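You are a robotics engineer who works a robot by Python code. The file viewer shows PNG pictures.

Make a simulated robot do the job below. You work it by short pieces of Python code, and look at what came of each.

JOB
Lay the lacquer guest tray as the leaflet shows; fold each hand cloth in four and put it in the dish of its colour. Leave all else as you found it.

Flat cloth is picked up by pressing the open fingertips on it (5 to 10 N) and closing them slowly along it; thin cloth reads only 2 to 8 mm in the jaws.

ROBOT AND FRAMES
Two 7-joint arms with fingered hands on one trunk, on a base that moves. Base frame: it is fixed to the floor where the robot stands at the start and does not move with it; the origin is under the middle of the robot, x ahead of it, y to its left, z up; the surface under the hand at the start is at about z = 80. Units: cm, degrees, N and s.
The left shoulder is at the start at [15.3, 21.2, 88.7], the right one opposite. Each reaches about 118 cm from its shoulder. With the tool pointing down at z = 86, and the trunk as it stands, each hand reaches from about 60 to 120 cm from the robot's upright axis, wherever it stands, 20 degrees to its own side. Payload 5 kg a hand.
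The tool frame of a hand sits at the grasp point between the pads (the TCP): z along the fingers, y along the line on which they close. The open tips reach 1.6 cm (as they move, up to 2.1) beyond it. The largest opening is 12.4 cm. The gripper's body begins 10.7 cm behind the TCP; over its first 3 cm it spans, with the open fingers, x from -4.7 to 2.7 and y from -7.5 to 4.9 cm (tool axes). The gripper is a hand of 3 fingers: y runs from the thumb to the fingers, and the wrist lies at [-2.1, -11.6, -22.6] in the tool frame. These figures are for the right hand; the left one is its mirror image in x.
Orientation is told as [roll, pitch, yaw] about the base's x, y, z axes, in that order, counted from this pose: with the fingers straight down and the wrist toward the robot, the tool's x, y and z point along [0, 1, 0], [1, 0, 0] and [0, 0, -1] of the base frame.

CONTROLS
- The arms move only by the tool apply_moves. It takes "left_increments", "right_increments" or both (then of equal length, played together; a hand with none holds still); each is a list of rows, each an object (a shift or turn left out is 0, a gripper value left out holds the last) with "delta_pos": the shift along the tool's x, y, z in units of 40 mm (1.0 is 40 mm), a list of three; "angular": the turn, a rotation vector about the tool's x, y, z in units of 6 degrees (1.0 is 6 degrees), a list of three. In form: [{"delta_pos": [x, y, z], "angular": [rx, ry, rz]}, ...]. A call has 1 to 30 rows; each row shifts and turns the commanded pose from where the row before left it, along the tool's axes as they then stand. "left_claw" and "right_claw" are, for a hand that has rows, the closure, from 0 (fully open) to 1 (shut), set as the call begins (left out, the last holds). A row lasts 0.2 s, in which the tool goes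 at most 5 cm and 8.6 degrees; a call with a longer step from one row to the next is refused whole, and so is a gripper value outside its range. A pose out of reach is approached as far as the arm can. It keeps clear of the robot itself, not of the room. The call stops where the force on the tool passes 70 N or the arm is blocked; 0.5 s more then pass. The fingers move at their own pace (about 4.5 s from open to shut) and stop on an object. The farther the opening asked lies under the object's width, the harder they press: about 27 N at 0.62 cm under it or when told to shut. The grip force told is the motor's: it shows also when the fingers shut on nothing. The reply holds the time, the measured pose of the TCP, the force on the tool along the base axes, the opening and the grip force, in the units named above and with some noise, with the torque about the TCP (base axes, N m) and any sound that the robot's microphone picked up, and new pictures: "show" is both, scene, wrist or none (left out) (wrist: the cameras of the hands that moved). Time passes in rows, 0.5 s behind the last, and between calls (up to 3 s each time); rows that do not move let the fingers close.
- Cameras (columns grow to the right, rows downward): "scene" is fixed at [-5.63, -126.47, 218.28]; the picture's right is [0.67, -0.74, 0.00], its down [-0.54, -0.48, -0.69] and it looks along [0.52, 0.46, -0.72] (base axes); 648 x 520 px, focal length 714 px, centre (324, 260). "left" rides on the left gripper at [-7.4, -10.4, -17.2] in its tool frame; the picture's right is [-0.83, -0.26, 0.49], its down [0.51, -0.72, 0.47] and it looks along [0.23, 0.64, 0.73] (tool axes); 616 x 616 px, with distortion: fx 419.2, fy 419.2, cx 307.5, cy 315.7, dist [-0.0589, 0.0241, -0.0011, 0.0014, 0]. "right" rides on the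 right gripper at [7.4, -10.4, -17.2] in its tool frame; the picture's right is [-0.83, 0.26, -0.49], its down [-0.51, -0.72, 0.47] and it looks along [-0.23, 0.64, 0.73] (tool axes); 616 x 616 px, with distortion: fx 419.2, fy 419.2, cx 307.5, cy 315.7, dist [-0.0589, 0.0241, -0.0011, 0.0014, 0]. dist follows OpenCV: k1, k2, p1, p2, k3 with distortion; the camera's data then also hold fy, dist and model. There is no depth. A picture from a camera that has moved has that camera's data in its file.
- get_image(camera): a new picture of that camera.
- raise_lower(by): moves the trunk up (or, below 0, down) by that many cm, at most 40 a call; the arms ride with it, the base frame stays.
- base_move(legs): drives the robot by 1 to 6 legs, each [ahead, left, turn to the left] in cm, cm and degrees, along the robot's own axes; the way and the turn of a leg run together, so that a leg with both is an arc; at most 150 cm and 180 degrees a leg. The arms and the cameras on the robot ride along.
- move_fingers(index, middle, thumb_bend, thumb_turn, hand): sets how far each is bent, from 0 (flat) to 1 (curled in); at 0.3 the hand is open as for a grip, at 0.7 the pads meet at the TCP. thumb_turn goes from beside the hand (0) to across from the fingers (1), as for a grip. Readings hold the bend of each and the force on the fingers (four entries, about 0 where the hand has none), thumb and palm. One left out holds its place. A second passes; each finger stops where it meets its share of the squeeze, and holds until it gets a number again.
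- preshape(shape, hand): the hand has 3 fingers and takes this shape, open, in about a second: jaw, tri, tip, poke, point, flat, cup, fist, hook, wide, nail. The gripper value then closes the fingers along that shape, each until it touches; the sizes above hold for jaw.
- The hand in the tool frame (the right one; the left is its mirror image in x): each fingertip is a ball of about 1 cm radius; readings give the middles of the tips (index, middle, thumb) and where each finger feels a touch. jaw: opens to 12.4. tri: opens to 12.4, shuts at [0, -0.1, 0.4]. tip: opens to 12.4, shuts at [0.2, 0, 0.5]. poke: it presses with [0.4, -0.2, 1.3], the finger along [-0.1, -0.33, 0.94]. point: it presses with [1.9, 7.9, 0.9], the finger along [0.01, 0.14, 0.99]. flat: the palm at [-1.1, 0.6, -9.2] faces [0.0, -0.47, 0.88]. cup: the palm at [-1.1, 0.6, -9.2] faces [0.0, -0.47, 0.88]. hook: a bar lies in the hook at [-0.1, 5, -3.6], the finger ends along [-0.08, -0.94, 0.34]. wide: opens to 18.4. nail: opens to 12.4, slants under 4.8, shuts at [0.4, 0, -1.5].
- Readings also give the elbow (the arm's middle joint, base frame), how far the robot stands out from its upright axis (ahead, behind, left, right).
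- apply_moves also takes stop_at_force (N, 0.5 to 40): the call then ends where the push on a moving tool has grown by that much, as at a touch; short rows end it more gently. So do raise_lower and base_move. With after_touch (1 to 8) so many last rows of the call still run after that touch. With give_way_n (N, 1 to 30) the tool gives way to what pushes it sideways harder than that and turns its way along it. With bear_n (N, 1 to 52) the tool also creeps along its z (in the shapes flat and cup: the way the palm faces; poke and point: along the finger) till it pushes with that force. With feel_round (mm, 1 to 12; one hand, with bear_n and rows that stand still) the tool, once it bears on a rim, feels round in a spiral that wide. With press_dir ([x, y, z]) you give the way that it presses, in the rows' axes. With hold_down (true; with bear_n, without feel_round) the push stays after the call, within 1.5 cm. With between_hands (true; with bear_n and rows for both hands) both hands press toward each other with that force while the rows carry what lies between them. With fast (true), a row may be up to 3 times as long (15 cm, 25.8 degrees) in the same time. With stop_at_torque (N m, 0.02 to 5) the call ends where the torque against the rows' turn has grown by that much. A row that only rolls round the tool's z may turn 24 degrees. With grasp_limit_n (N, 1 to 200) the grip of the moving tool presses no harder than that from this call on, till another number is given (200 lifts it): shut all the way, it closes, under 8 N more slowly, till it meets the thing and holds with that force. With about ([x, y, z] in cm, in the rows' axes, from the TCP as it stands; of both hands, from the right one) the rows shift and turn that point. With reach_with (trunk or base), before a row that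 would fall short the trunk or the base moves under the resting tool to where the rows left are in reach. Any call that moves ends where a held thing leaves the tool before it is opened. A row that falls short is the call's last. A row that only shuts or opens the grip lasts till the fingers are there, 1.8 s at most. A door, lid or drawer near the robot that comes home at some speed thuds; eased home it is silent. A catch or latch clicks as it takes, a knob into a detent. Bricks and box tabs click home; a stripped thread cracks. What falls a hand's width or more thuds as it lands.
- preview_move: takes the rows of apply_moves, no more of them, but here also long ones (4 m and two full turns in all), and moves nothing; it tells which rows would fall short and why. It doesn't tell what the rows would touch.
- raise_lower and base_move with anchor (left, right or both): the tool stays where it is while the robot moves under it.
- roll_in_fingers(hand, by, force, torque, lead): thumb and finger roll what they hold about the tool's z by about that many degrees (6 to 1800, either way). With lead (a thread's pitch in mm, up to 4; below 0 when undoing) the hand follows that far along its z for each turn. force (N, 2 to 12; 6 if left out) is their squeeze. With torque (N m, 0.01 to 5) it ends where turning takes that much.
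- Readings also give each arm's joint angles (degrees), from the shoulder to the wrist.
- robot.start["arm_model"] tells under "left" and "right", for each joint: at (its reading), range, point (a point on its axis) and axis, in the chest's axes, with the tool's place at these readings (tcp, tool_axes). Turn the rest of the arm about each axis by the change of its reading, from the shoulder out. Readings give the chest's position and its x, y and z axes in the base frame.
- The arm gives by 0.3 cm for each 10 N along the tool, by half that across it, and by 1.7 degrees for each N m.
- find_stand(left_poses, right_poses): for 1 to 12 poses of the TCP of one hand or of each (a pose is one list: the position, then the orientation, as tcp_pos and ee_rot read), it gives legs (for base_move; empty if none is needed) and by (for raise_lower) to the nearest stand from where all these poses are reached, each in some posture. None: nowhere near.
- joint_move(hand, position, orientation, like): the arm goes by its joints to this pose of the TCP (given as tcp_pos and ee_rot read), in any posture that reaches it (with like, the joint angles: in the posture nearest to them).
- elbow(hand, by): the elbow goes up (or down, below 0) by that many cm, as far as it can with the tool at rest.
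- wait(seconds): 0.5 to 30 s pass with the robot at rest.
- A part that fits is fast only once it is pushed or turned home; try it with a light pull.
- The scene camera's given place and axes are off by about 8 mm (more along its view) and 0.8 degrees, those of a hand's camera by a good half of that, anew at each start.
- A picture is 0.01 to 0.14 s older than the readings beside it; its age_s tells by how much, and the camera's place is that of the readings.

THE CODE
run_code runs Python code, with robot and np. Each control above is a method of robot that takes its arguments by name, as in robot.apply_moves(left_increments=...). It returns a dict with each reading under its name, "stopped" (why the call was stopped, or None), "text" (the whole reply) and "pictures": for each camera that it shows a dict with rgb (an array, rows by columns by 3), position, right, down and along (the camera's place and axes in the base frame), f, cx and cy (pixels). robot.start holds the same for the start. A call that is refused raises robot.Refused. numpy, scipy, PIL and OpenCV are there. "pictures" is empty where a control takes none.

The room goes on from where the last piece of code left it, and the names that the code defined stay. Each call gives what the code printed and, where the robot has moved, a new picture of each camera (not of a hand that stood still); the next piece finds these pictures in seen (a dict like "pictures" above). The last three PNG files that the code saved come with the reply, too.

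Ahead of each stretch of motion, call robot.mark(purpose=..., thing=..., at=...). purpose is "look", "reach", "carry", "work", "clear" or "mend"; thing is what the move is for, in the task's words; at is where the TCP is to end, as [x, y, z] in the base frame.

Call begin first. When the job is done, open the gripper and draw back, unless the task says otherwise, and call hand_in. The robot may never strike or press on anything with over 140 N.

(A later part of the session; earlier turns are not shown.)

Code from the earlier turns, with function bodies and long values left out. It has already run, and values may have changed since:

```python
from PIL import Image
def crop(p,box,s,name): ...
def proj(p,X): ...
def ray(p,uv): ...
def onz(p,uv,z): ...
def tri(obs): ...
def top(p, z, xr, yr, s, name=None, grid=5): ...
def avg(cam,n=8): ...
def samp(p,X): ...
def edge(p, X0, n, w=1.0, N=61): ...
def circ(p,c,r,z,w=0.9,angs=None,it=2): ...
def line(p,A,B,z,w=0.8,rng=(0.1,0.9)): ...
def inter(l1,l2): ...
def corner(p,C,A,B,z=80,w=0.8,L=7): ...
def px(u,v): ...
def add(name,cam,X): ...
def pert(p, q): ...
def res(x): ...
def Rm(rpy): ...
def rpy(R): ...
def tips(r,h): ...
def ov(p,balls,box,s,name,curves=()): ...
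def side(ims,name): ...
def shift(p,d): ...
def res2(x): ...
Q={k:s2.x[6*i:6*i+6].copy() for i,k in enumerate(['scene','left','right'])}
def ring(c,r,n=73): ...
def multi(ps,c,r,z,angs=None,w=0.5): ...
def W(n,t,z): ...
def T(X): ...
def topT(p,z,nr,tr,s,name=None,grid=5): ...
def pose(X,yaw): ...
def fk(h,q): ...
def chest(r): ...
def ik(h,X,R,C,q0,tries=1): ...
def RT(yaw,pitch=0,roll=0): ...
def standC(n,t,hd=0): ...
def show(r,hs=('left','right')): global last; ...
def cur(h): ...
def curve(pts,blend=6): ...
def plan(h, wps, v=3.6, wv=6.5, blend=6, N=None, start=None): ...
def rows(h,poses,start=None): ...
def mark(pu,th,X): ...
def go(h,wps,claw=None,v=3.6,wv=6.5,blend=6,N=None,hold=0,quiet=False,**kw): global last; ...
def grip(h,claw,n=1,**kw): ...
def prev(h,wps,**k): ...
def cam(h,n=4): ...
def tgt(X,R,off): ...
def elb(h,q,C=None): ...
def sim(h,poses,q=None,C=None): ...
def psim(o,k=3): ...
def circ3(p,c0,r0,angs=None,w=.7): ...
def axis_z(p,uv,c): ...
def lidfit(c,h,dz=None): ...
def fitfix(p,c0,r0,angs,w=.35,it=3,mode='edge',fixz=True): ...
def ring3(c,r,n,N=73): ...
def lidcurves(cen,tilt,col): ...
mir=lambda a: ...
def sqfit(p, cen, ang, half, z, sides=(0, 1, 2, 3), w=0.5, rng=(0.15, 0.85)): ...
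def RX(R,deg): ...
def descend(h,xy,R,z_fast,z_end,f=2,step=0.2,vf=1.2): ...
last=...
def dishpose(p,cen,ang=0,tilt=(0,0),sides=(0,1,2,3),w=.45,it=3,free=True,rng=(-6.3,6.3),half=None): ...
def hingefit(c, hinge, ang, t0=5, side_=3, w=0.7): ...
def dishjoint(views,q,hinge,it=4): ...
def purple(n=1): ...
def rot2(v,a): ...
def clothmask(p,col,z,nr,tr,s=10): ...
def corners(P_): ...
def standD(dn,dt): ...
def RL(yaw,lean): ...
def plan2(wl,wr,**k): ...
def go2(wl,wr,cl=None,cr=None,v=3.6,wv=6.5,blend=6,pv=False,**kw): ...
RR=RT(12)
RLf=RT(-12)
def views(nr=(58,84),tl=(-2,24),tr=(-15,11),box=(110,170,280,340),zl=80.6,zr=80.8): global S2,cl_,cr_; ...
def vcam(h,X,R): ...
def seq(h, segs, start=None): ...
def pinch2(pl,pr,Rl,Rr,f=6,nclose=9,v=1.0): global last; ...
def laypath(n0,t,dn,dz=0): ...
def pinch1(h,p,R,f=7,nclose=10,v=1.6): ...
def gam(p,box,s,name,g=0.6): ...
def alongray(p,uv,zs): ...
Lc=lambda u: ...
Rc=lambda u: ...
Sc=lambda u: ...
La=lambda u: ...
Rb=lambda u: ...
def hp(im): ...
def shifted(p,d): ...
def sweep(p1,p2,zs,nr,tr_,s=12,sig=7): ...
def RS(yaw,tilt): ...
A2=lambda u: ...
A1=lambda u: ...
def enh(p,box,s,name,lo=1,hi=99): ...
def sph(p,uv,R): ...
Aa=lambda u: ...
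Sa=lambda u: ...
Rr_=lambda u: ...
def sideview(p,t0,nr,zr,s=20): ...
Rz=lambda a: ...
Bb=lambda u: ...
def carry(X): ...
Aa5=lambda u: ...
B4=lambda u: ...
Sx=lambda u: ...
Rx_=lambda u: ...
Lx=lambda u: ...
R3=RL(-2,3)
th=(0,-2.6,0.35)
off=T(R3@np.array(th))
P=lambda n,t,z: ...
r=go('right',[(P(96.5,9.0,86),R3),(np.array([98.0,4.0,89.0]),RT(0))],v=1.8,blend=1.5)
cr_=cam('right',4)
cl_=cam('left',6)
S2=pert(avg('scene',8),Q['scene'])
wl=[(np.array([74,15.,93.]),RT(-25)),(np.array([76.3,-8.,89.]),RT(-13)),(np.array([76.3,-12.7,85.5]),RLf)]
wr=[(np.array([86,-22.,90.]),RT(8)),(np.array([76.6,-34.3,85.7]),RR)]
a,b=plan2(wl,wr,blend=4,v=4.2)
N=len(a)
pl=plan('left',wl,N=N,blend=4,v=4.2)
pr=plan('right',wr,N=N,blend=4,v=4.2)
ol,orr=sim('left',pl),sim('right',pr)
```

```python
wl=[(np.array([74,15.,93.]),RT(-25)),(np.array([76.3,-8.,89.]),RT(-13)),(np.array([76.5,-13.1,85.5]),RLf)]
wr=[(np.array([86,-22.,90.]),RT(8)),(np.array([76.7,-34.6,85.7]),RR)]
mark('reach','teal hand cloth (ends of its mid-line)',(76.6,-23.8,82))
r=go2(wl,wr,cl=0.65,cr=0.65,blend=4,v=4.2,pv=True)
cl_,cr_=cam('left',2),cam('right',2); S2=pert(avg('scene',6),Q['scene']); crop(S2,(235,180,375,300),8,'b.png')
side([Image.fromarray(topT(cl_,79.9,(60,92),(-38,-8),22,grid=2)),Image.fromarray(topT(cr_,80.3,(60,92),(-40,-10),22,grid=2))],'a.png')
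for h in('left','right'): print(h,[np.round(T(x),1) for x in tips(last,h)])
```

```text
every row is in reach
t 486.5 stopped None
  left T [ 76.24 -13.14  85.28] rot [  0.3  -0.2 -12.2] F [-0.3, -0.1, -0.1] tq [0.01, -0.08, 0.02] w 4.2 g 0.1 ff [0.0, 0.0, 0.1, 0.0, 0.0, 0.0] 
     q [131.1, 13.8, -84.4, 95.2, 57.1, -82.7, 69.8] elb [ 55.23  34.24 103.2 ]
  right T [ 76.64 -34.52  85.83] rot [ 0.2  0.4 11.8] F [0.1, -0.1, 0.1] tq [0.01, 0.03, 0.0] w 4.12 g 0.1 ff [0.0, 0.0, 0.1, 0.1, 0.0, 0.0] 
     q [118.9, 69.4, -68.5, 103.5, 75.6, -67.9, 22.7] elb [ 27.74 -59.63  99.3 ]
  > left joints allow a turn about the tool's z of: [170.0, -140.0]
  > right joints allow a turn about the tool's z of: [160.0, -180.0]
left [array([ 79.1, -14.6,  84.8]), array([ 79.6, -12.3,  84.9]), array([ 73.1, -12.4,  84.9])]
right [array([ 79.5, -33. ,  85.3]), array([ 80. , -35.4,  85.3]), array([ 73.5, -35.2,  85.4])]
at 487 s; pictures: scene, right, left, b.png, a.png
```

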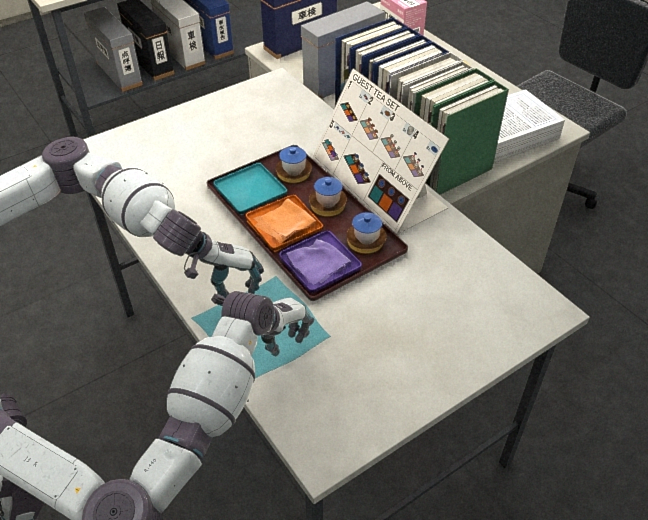

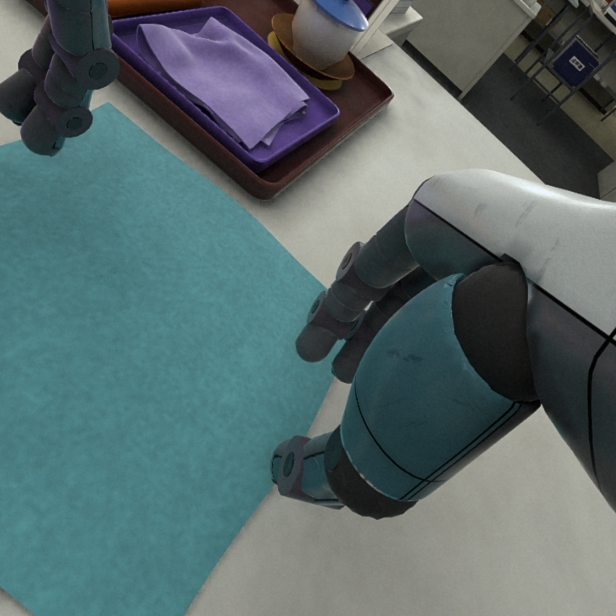

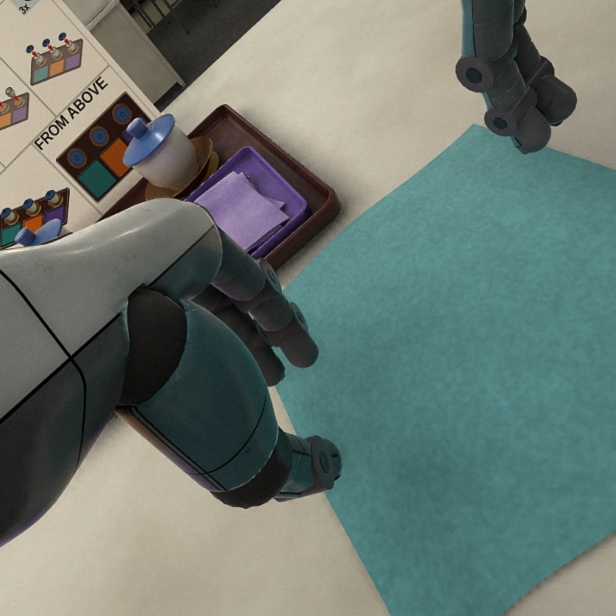

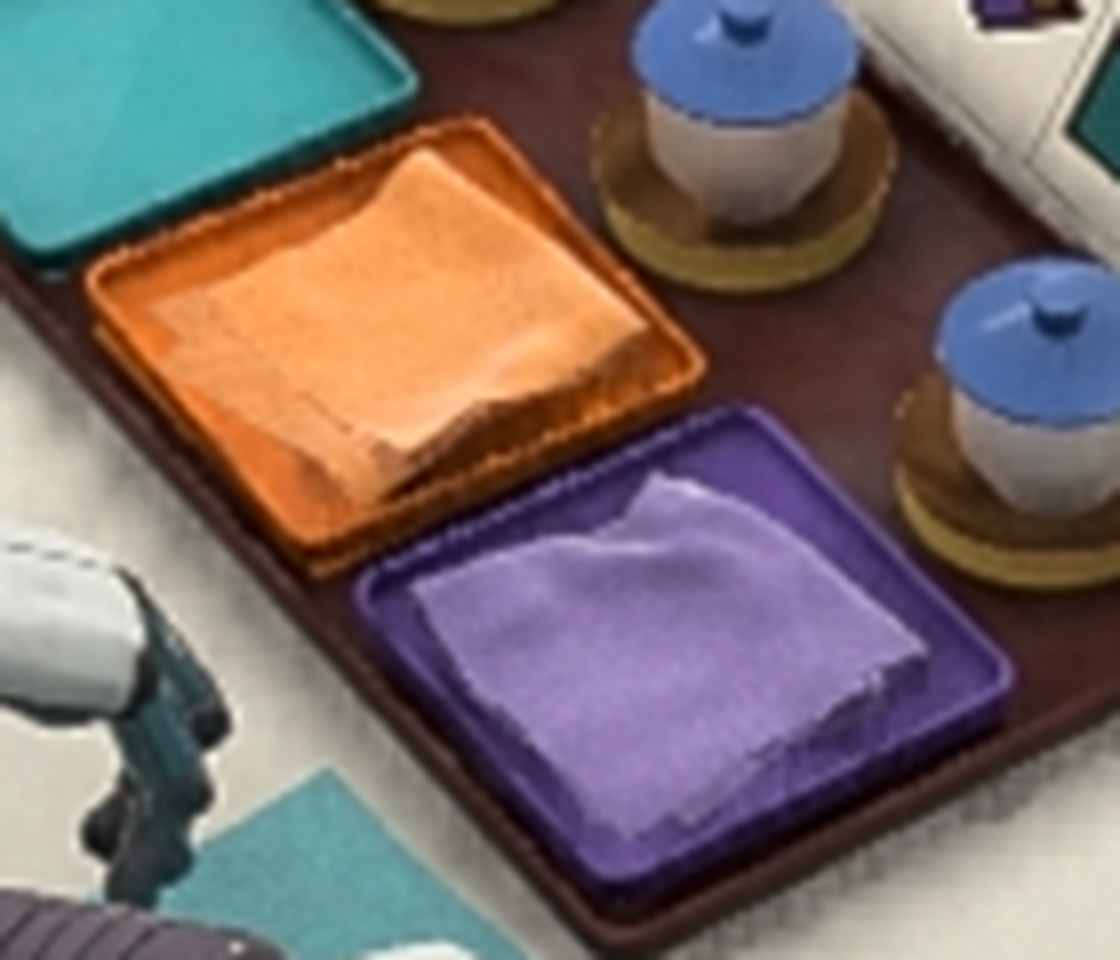

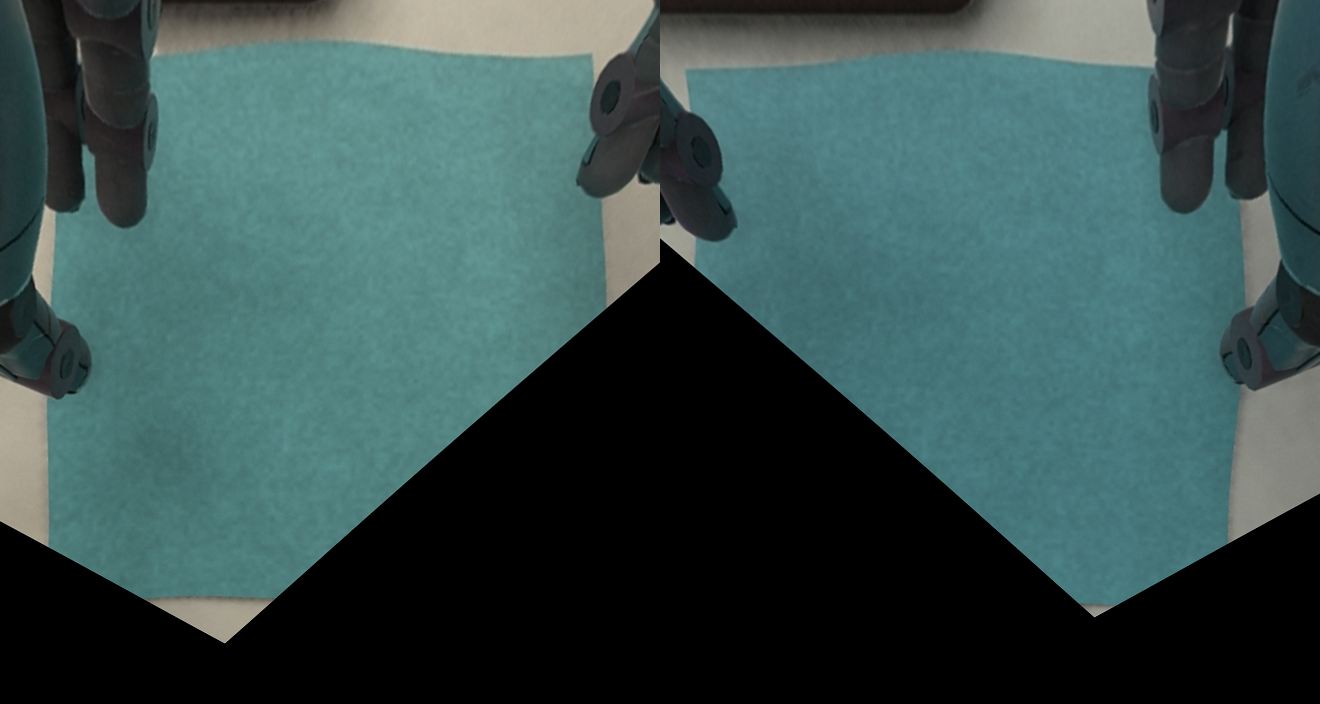

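```python
mark('work','teal hand cloth (first fold)',(76.7,-23.5,82))
r=pinch2((76.8,-12.9,82.3),(76.6,-34.1,82.5),RLf,RR,f=7,nclose=10,v=1.4)
cl_,cr_=cam('left',2),cam('right',2)
side([Image.fromarray(topT(cl_,79.9,(60,92),(-38,-8),22,grid=2)),Image.fromarray(topT(cr_,80.3,(60,92),(-40,-10),22,grid=2))],'a.png')
gam(cl_,(250,300,450,480),5,'b.png',0.7); gam(cr_,(166,300,366,480),5,'c.png',0.7)
```

```text
t 488.0 stopped None
  left T [ 76.81 -12.84  82.22] rot [ -0.2   0.  -12.2] F [0.1, -0.4, -0.1] tq [0.07, 0.0, 0.01] w 4.2 g 0.0 ff [0.0, 0.0, 0.1, 0.0, 0.0, 0.1] 
     q [128.6, 14.3, -85.3, 94.9, 55.0, -80.8, 69.9] elb [ 55.25  34.65 101.3 ]
  right T [ 76.56 -34.06  82.44] rot [-0.1  0.1 12.2] F [0.2, -0.1, 0.3] tq [0.01, 0.05, 0.01] w 4.12 g 0.0 ff [0.1, 0.0, 0.0, 0.0, 0.0, 0.0] 
     q [117.0, 69.8, -70.6, 104.4, 73.5, -64.2, 23.6] elb [ 27.36 -59.71  98.71]
  > left joints allow a turn about the tool's z of: [200.0, -140.0]
  > right joints allow a turn about the tool's z of: [160.0, -180.0]
t 489.1 stopped None
  left T [ 76.8  -12.83  81.84] rot [ -0.1  -0.1 -12.2] F [0.8, -0.3, 8.3] tq [-0.05, -0.14, 0.0] w 4.24 g 0.0 ff [0.1, 0.1, 0.1, 0.0, 0.0, 0.0] 
     q [128.2, 14.2, -85.3, 94.8, 54.5, -80.7, 69.9] elb [ 55.27  34.56 100.99]
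  right T [ 76.54 -34.06  81.97] rot [-0.2 -0.1 12.2] F [0.9, -0.8, 6.5] tq [0.05, 0.04, 0.01] w 4.16 g 0.0 ff [0.1, 0.0, 0.0, 0.1, 0.1, 0.0] 
     q [116.4, 69.9, -70.6, 104.5, 73.1, -63.6, 23.7] elb [ 27.27 -59.76  98.49]
  > left joints allow a turn about the tool's z of: [200.0, -130.0]
  > right joints allow a turn about the tool's z of: [150.0, -180.0]
t 493.3 stopped None
  left T [ 76.7  -12.95  81.91] rot [ -0.2   0.  -12.2] F [-1.1, -4.5, 5.9] tq [0.03, 0.02, 0.05] w 0.0 g 27.0 ff [0.0, 0.1, 0.1, 0.1, 0.0, 0.0] 
     q [128.1, 14.1, -85.2, 94.8, 54.6, -80.9, 69.9] elb [ 55.29  34.46 100.89]
  right T [ 76.49 -33.95  82.09] rot [ 0.  -0.1 12.3] F [0.1, 4.0, 6.9] tq [0.09, 0.04, -0.01] w 0.0 g 27.3 ff [0.1, 0.0, 0.0, 0.1, 0.1, 0.0] 
     q [116.3, 69.9, -70.4, 104.5, 73.2, -63.7, 23.8] elb [ 27.27 -59.76  98.49]
  > left joints allow a turn about the tool's z of: [200.0, -130.0]
  > right joints allow a turn about the tool's z of: [150.0, -180.0]
at 494 s; pictures: scene, right, left, a.png, b.png, c.png
```

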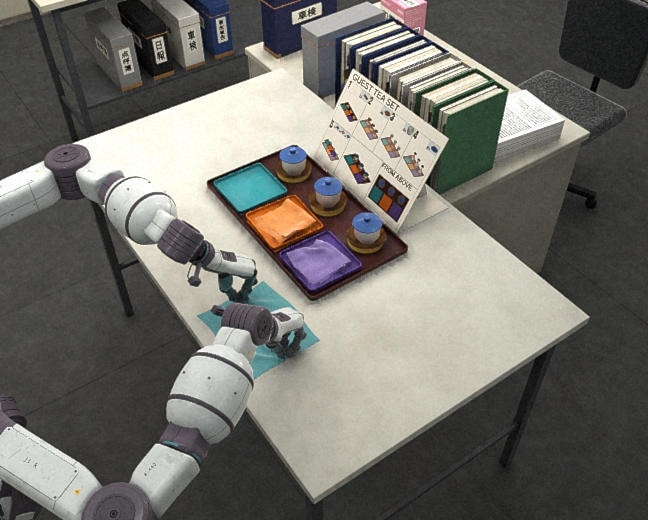

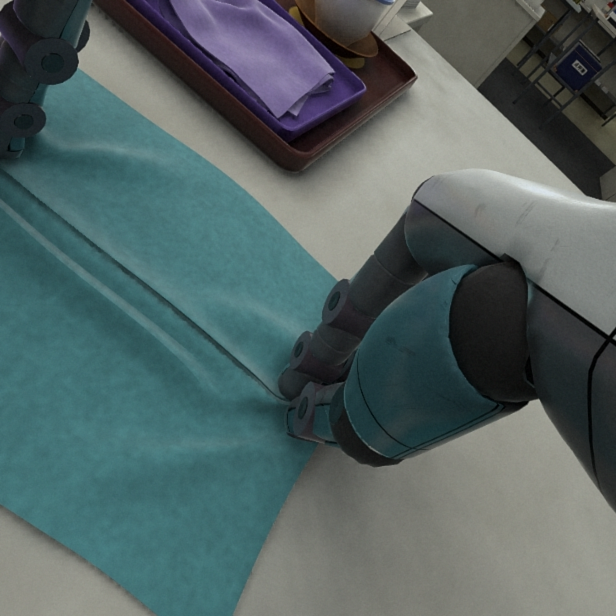

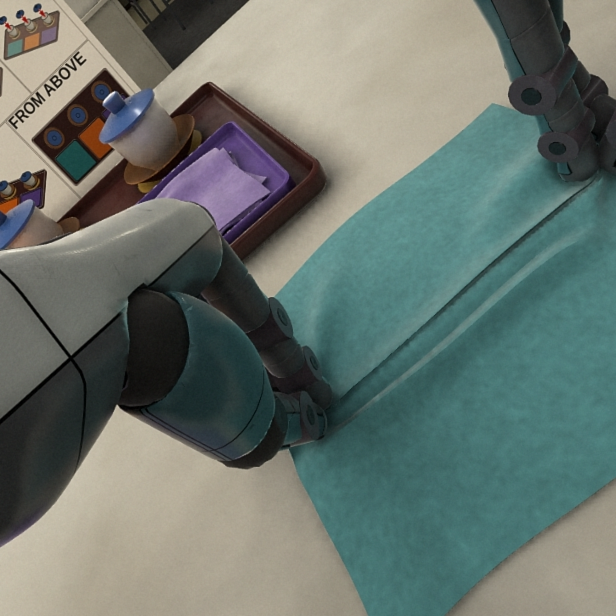

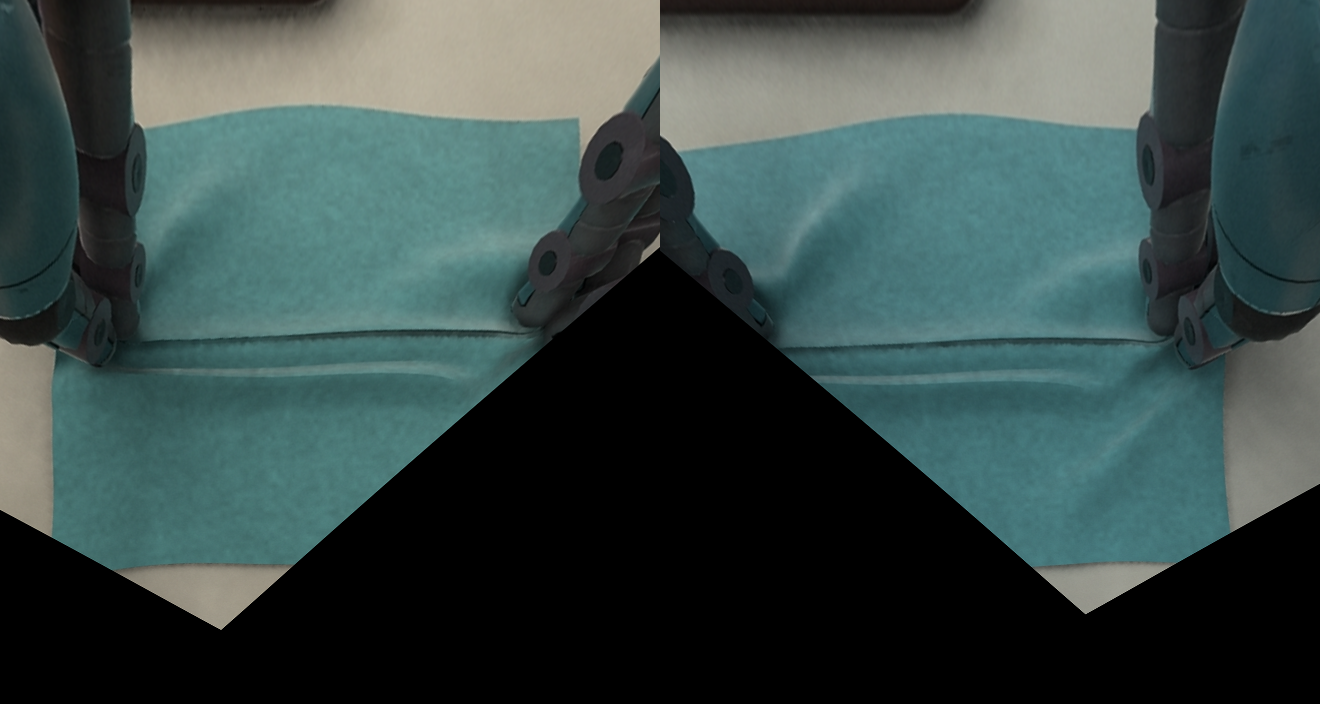

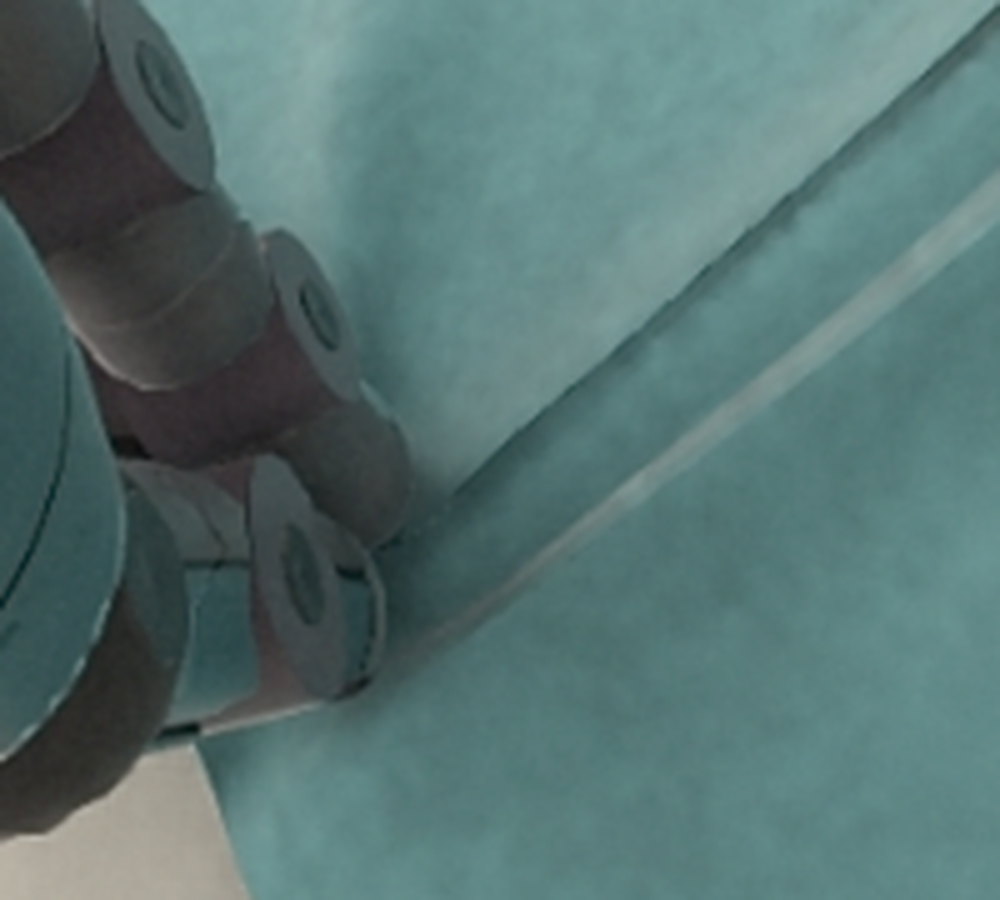

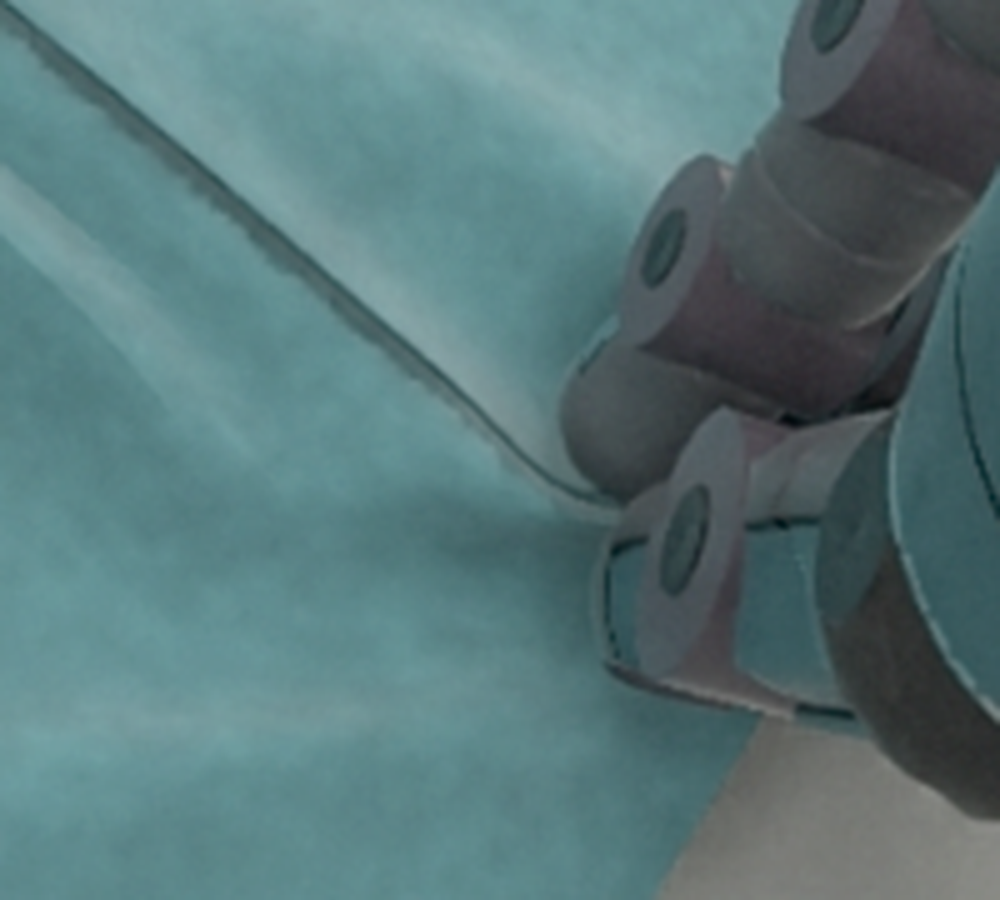

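```python
wl=[(np.array([76.75,-13.45,82.4]),RLf),(np.array([76.8,-13.55,86.0]),RLf)]
wr=[(np.array([76.55,-33.5,82.55]),RR),(np.array([76.6,-33.45,86.1]),RR)]
r=go2(wl,wr,v=0.7,blend=0.5)
cl_,cr_=cam('left',2),cam('right',2)
side([Image.fromarray(cl_['rgb']),Image.fromarray(cr_['rgb'])],'a.png')
```

```text
t 499.0 stopped None
  left T [ 76.88 -13.41  85.56] rot [ -0.1   0.1 -11.7] F [-0.2, -0.4, -0.3] tq [0.05, -0.06, 0.04] w 0.0 g 2.7 ff [0.1, 0.0, 0.0, 0.0, 0.0, 0.0] 
     q [130.0, 13.2, -82.9, 93.7, 56.6, -83.4, 68.9] elb [ 55.37  33.75 102.59]
  right T [ 76.71 -33.5   85.62] rot [-0.1 -0.1 11.7] F [0.1, -0.2, 0.1] tq [0.04, 0.01, 0.01] w 0.0 g 2.3 ff [0.1, 0.1, 0.0, 0.1, 0.0, 0.0] 
     q [118.4, 68.9, -68.4, 104.3, 74.2, -67.7, 24.2] elb [ 28.1  -59.44  99.19]
  > left joints allow a turn about the tool's z of: [160.0, -140.0]
  > right joints allow a turn about the tool's z of: [160.0, -180.0]
at 499 s; pictures: scene, right, left, a.png
```

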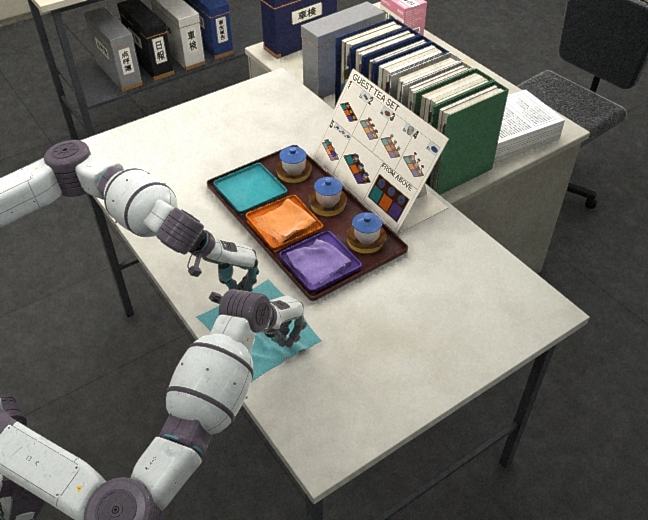

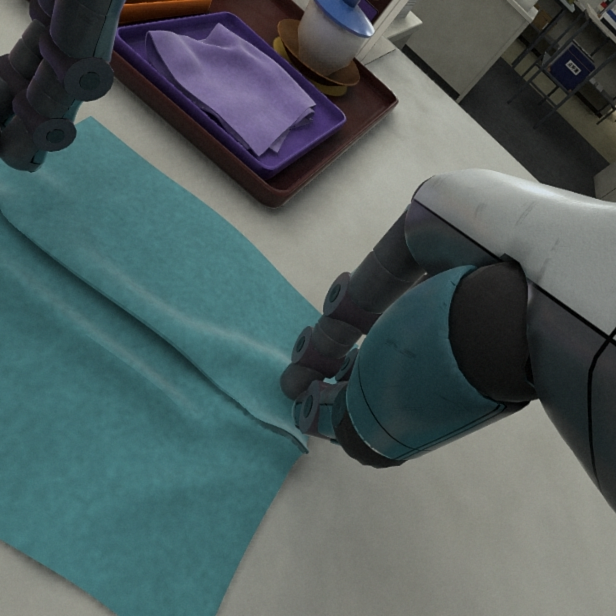

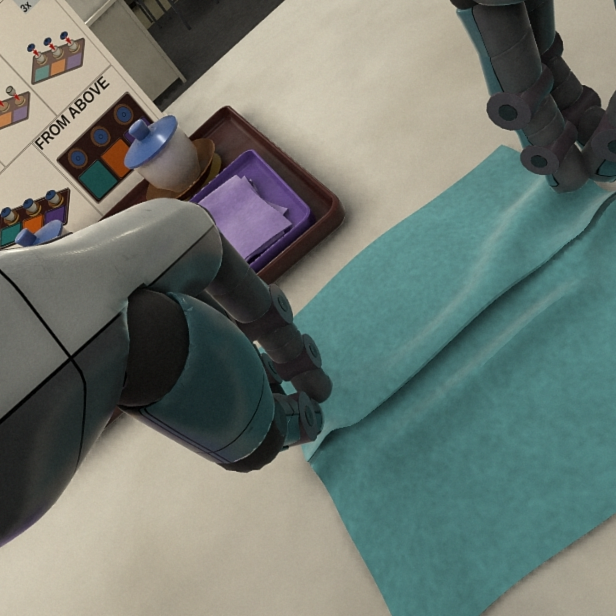

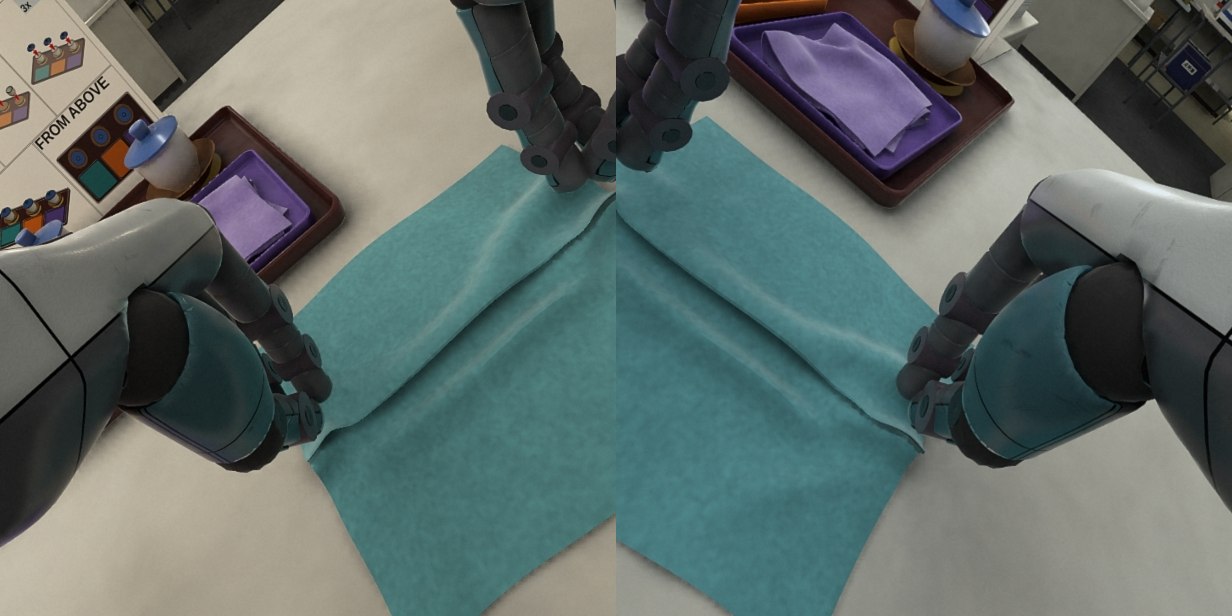

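```python
print(last['text'])
cl_,cr_=cam('left',4),cam('right',4); S2=pert(avg('scene',6),Q['scene'])
side([Image.fromarray(topT(cl_,79.9,(60,92),(-38,-8),22,grid=2)),Image.fromarray(topT(cr_,80.3,(60,92),(-40,-10),22,grid=2))],'a.png')
gam(cl_,(270,340,450,520),5.5,'b.png',0.7); gam(cr_,(166,340,346,520),5.5,'c.png',0.7)
```

```text
time: 499.0
left_tcp_pos: [71.01, -32.36, 85.56]
left_ee_rot: [-0.1, 0.1, -26.3]
left_contact_force: [-0.2, -0.4, -0.3]
left_wrist_torque: [0.05, -0.06, 0.04]
left_width: 0.0
left_grasp_force: 2.7
left_shape: jaw
left_bend: [0.71, 0.71, 0.69, 1.0]
left_finger forces: [0.1, 0.0, 0.0, 0.0, 0.0, 0.0]
left_fingertips: [[-0.85, 0.57, 0.5], [1.64, 0.55, 0.39], [0.23, -0.84, 0.23]]
left_joint angles: [130.0, 13.2, -82.9, 93.7, 56.6, -83.4, 68.9]
left_elbow: [62.09, 18.7, 102.59]
right_tcp_pos: [65.78, -51.76, 85.62]
right_ee_rot: [-0.1, -0.1, -2.9]
right_contact_force: [0.1, -0.2, 0.1]
right_wrist_torque: [0.04, 0.01, 0.01]
right_width: 0.0
right_grasp_force: 2.3
right_shape: jaw
right_bend: [0.7, 0.71, 0.72, 1.0]
right_finger forces: [0.1, 0.1, 0.0, 0.1, 0.0, 0.0]
right_fingertips: [[1.02, 0.62, 0.52], [-1.58, 0.54, 0.43], [-0.17, -0.55, 0.17]]
right_joint angles: [118.4, 68.9, -68.4, 104.3, 74.2, -67.7, 24.2]
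right_elbow: [12.2, -64.6, 99.19]
left joints allow a turn about the tool's z of: [160.0, -140.0]
right joints allow a turn about the tool's z of: [160.0, -180.0]
trunk travel left (down, up): [-20.8, 35.6]
robot x, y, heading: [-2.23, 6.0, -14.8]
stands out: [86.0, 30.0, 36.0, 73.0]
chest position: [7.52, 3.37, 103.08]
chest axes: [[0.7457, -0.1951, -0.637], [0.2531, 0.9674, 0.0], [0.6163, -0.1612, 0.7708]]
at 499 s; pictures: a.png, b.png, c.png
```

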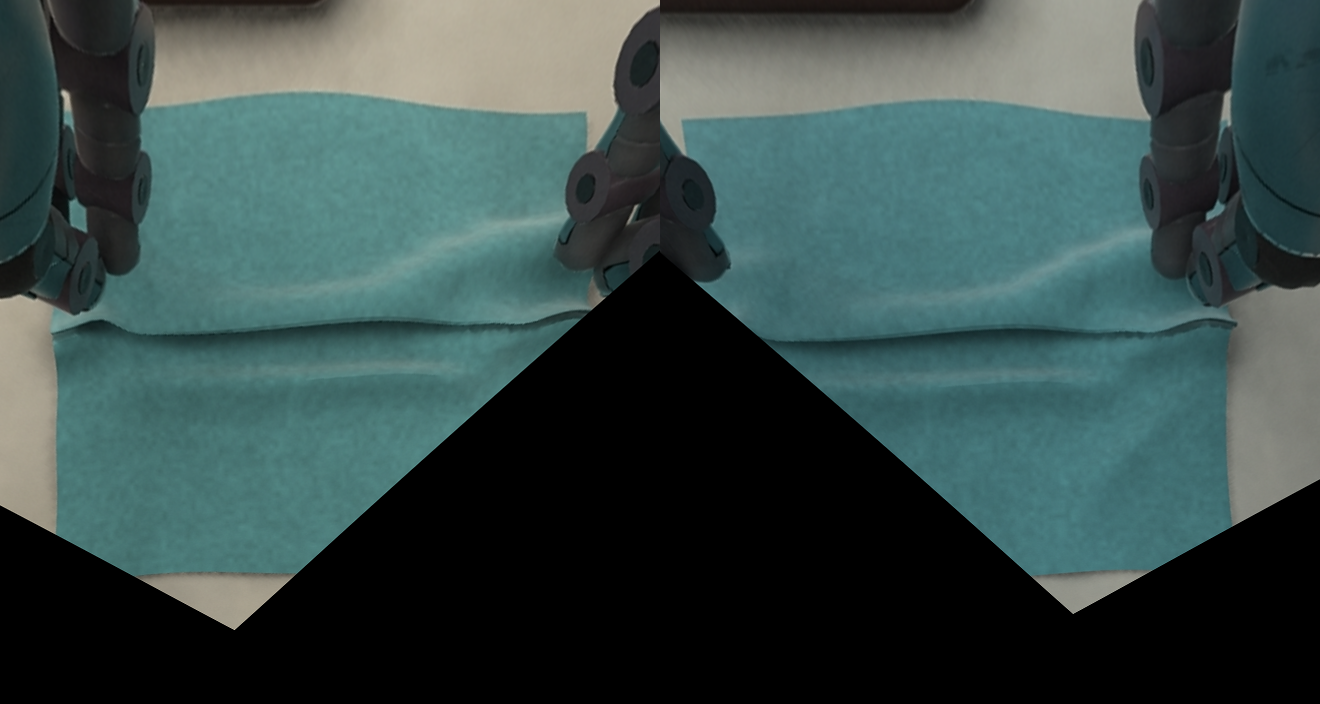

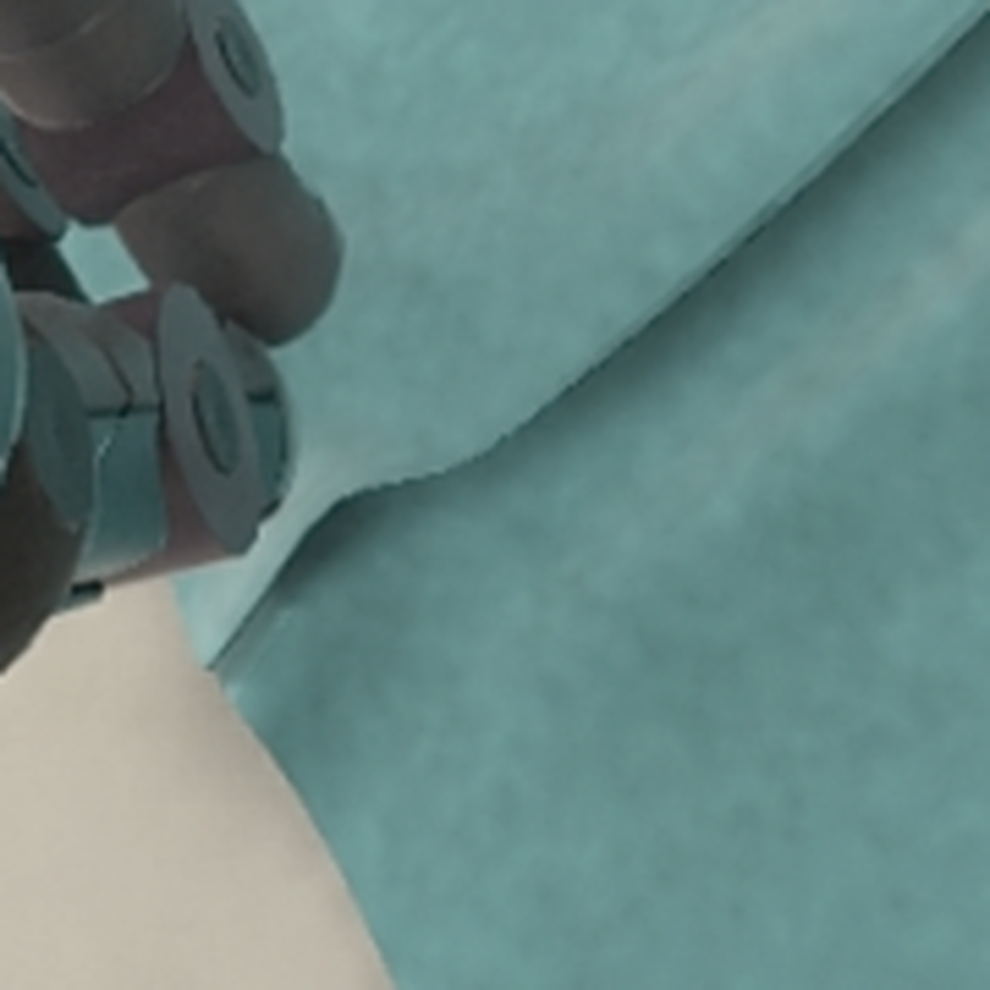

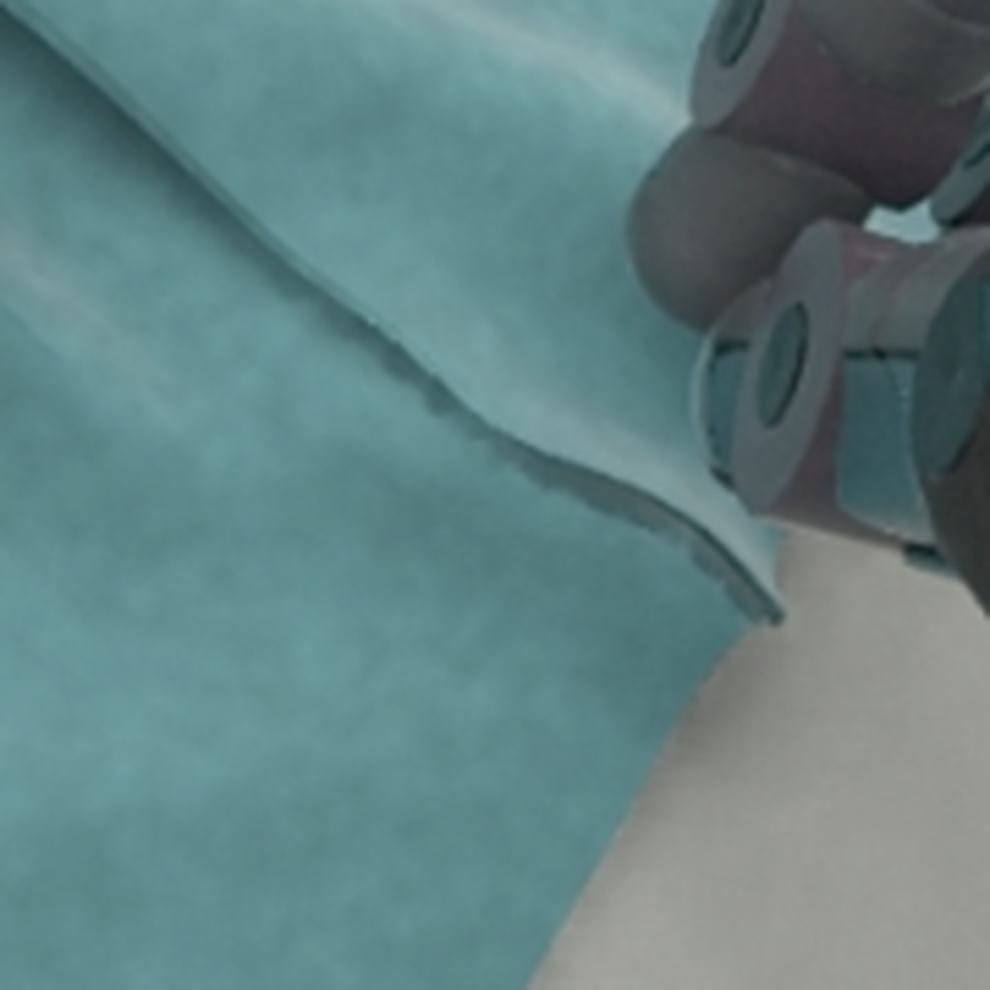

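```python
mark('mend','teal hand cloth (slipped from the pinch)',(76.3,-23.5,82))
r=go2([(np.array([76.25,-12.9,84.2]),RLf)],[(np.array([76.3,-34.0,84.3]),RR)],cl=0.71,cr=0.71,v=0.35)
print([np.round(T(x),1) for x in tips(last,'left')],[np.round(T(x),1) for x in tips(last,'right')])
go2([(np.array([76.25,-12.9,82.3]),RLf)],[(np.array([76.3,-34.0,82.5]),RR)],v=1.0)
r=robot.apply_moves(left_increments=[{}]*5,right_increments=[{}]*5,bear_n=7); show(r)
def inward(h,d,n):
    R=cur(h)[1]; v=R.T@W(0,(-1 if h=='left' else 1)*d/n,0); v[2]=0
    return [{'delta_pos':[float(x) for x in v/4]}]*n
r=robot.apply_moves(left_increments=inward('left',0.8,8)+[{}]*2,right_increments=inward('right',0.8,8)+[{}]*2,left_claw=1.0,right_claw=1.0,bear_n=7); show(r)
if min(r['left_grasp_force'],r['right_grasp_force'])>15:
    pl,_=cur('left'); pr,_=cur('right')
    r=go2([(np.array([pl[0],pl[1],86.0]),RLf)],[(np.array([pr[0],pr[1],86.1]),RR)],v=1.0)
cl_,cr_=cam('left',2),cam('right',2)
```

```text
t 500.8 stopped None
  left T [ 76.31 -12.9   84.19] rot [  0.4  -0.1 -12.2] F [0.0, -0.1, 0.0] tq [0.02, -0.01, 0.01] w 3.84 g 0.0 ff [0.1, 0.0, 0.1, 0.0, 0.0, 0.0] 
     q [129.7, 14.0, -84.2, 95.3, 55.8, -82.6, 69.6] elb [ 55.19  34.44 102.29]
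  right T [ 76.27 -34.04  84.28] rot [-0.1 -0.1 12.2] F [0.3, 0.0, 0.1] tq [0.0, 0.05, 0.0] w 3.53 g 0.0 ff [0.0, 0.1, 0.0, 0.1, 0.0, 0.1] 
     q [117.0, 69.9, -68.5, 104.8, 74.1, -66.1, 23.4] elb [ 27.29 -59.86  98.89]
  > left joints allow a turn about the tool's z of: [200.0, -140.0]
  > right joints allow a turn about the tool's z of: [160.0, -180.0]
[array([ 78.8, -14.3,  83.8]), array([ 79.5, -11.9,  83.7]), array([ 73.5, -12.2,  83.9])] [array([ 78.8, -32.5,  83.7]), array([ 79.2, -35. ,  83.7]), array([ 73.4, -34.7,  84. ])]
t 501.9 stopped None
  left T [ 76.2  -12.94  82.29] rot [ -0.1   0.  -12.2] F [0.0, -0.2, 0.0] tq [0.03, -0.02, 0.01] w 3.84 g 0.1 ff [0.0, 0.1, 0.1, 0.1, 0.0, 0.0] 
     q [128.1, 14.2, -84.6, 95.7, 54.5, -81.8, 70.3] elb [ 55.26  34.56 100.98]
  right T [ 76.26 -34.02  82.51] rot [ 0.3  0.3 11.7] F [0.1, -0.3, 0.3] tq [0.04, 0.04, 0.02] w 3.53 g 0.1 ff [0.0, 0.0, 0.0, 0.0, 0.0, 0.0] 
     q [115.6, 69.9, -68.7, 104.8, 73.3, -64.9, 24.2] elb [ 27.15 -59.77  98.39]
  > left joints allow a turn about the tool's z of: [200.0, -130.0]
  > right joints allow a turn about the tool's z of: [150.0, -180.0]
t 503.4 stopped None
  left T [ 76.16 -12.98  81.77] rot [ -0.2  -0.2 -12.2] F [0.4, -0.7, 5.9] tq [-0.02, -0.07, 0.01] w 2.81 g 1.9 ff [0.1, 0.0, 0.0, 0.0, 0.0, 0.0] 
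     q [127.6, 14.2, -84.8, 95.7, 53.8, -81.5, 70.4] elb [ 55.19  34.53 100.5 ]
  right T [ 76.16 -33.98  81.95] rot [ 0.3  0.3 11.7] F [0.5, -0.5, 7.4] tq [0.03, 0.25, 0.02] w 3.51 g 0.0 ff [0.0, 0.0, 0.0, 0.1, 0.0, 0.0] 
     q [114.9, 69.9, -68.8, 104.8, 73.0, -64.4, 24.3] elb [ 27.15 -59.78  98.09]
  > left joints allow a turn about the tool's z of: [200.0, -130.0]
  > right joints allow a turn about the tool's z of: [150.0, -180.0]
t 505.7 stopped None
  left T [ 76.17 -13.64  81.72] rot [ -0.2  -0.3 -12.1] F [0.7, 1.6, 7.4] tq [-0.07, -0.1, 0.03] w 0.68 g 26.6 ff [0.0, 0.1, 0.1, 0.0, 0.1, 0.0] 
     q [127.5, 13.4, -84.7, 95.1, 53.6, -81.6, 70.6] elb [ 55.32  33.95 100.4 ]
  right T [ 76.11 -33.11  82.  ] rot [ 0.2  0.2 11.8] F [-1.1, -0.3, 5.4] tq [0.03, 0.06, 0.01] w 0.0 g 27.1 ff [0.0, 0.1, 0.0, 0.0, 0.0, 0.0] 
     q [114.9, 69.4, -68.6, 105.4, 72.3, -64.9, 25.3] elb [ 27.56 -59.69  98.01]
  > left joints allow a turn about the tool's z of: [200.0, -130.0]
  > right joints allow a turn about the tool's z of: [150.0, -180.0]
t 507.5 stopped None
  left T [ 76.19 -13.74  85.6 ] rot [  0.    0.5 -11.7] F [0.0, -0.2, -0.3] tq [0.03, -0.03, 0.01] w 0.3 g 26.7 ff [0.0, 0.0, 0.0, 0.0, 0.0, 0.0] 
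     q [129.5, 12.7, -82.2, 94.1, 56.4, -84.5, 69.0] elb [ 55.37  33.33 102.3 ]
  right T [ 76.23 -33.22  85.73] rot [-0.1  0.  12.3] F [0.1, -0.2, 0.1] tq [0.02, 0.03, 0.01] w 0.0 g 27.1 ff [0.0, 0.0, 0.0, 0.1, 0.0, 0.1] 
     q [117.0, 69.0, -66.5, 105.0, 74.1, -68.3, 23.9] elb [ 27.91 -59.48  98.82]
  > left joints allow a turn about the tool's z of: [160.0, -140.0]
  > right joints allow a turn about the tool's z of: [160.0, -180.0]
at 508 s; pictures: scene, right, left
```

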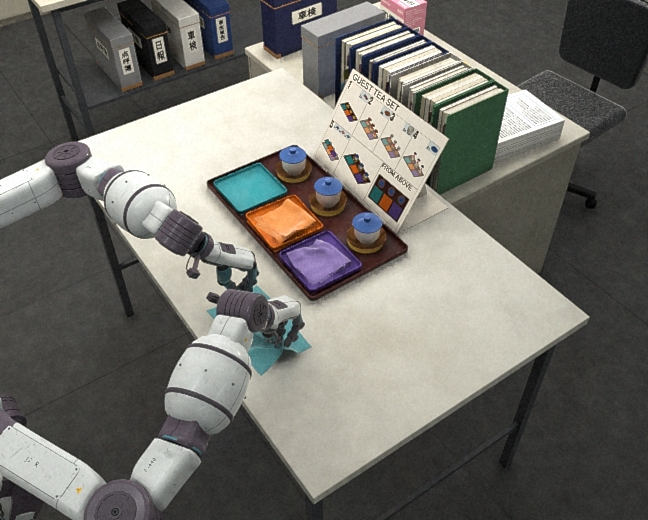

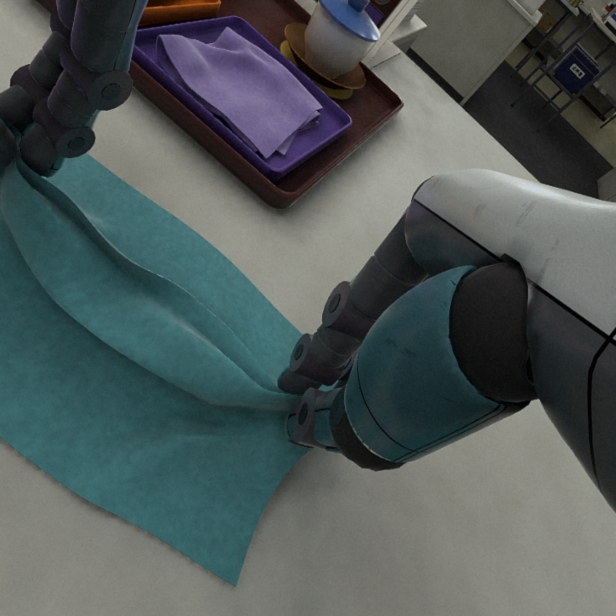

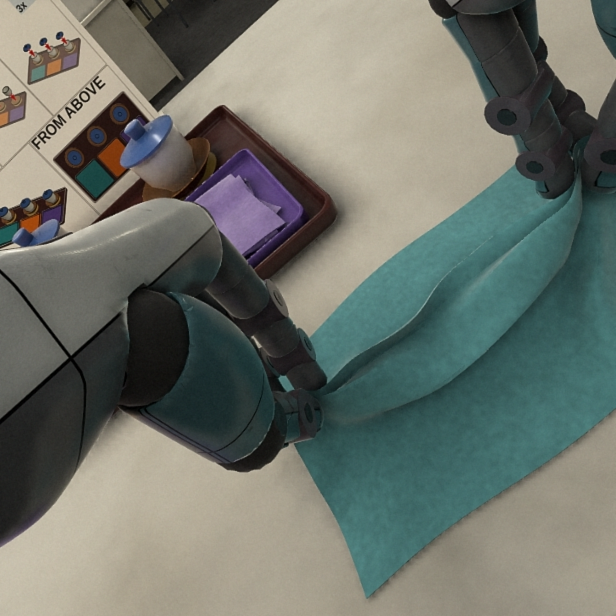

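```python
mark('work','teal hand cloth (first fold)',(74.5,-23.5,83.3))
wl=[(np.array([75.8,-13.6,93.8]),RLf),(np.array([60.0,-13.55,92.5]),RLf)]
wr=[(np.array([75.8,-33.4,93.9]),RR),(np.array([59.8,-33.45,92.6]),RR)]
r=go2(wl,wr,v=1.7,blend=2.5,pv=True)
for i in range(6): robot.get_image(camera='scene')
cl_,cr_=cam('left',2),cam('right',2); S2=pert(avg('scene',3),Q['scene']); crop(S2,(130,240,290,400),6,'b.png')
```

```text
every row is in reach
t 511.5 stopped None
  left T [ 60.01 -13.5   92.45] rot [ -0.1  -0.2 -12.2] F [-0.2, -0.1, -0.1] tq [0.01, -0.05, 0.0] w 0.29 g 27.3 ff [0.1, 0.0, 0.1, 0.0, 0.0, 0.0] 
     q [135.1, 13.8, -78.3, 114.7, 62.9, -97.5, 84.5] elb [ 55.03  34.3  107.1 ]
  right T [ 59.89 -33.36  92.65] rot [-0.1 -0.2 11.7] F [0.0, -0.1, 0.0] tq [0.03, 0.01, 0.01] w 0.0 g 27.1 ff [0.0, 0.0, 0.0, 0.1, 0.0, 0.0] 
     q [120.1, 85.3, -61.2, 126.0, 82.4, -73.6, 30.3] elb [ 15.16 -63.43 102.31]
  > left joints allow a turn about the tool's z of: [240.0, -110.0]
  > right joints allow a turn about the tool's z of: [100.0, -180.0]
at 512 s; pictures: scene, right, left, b.png
```

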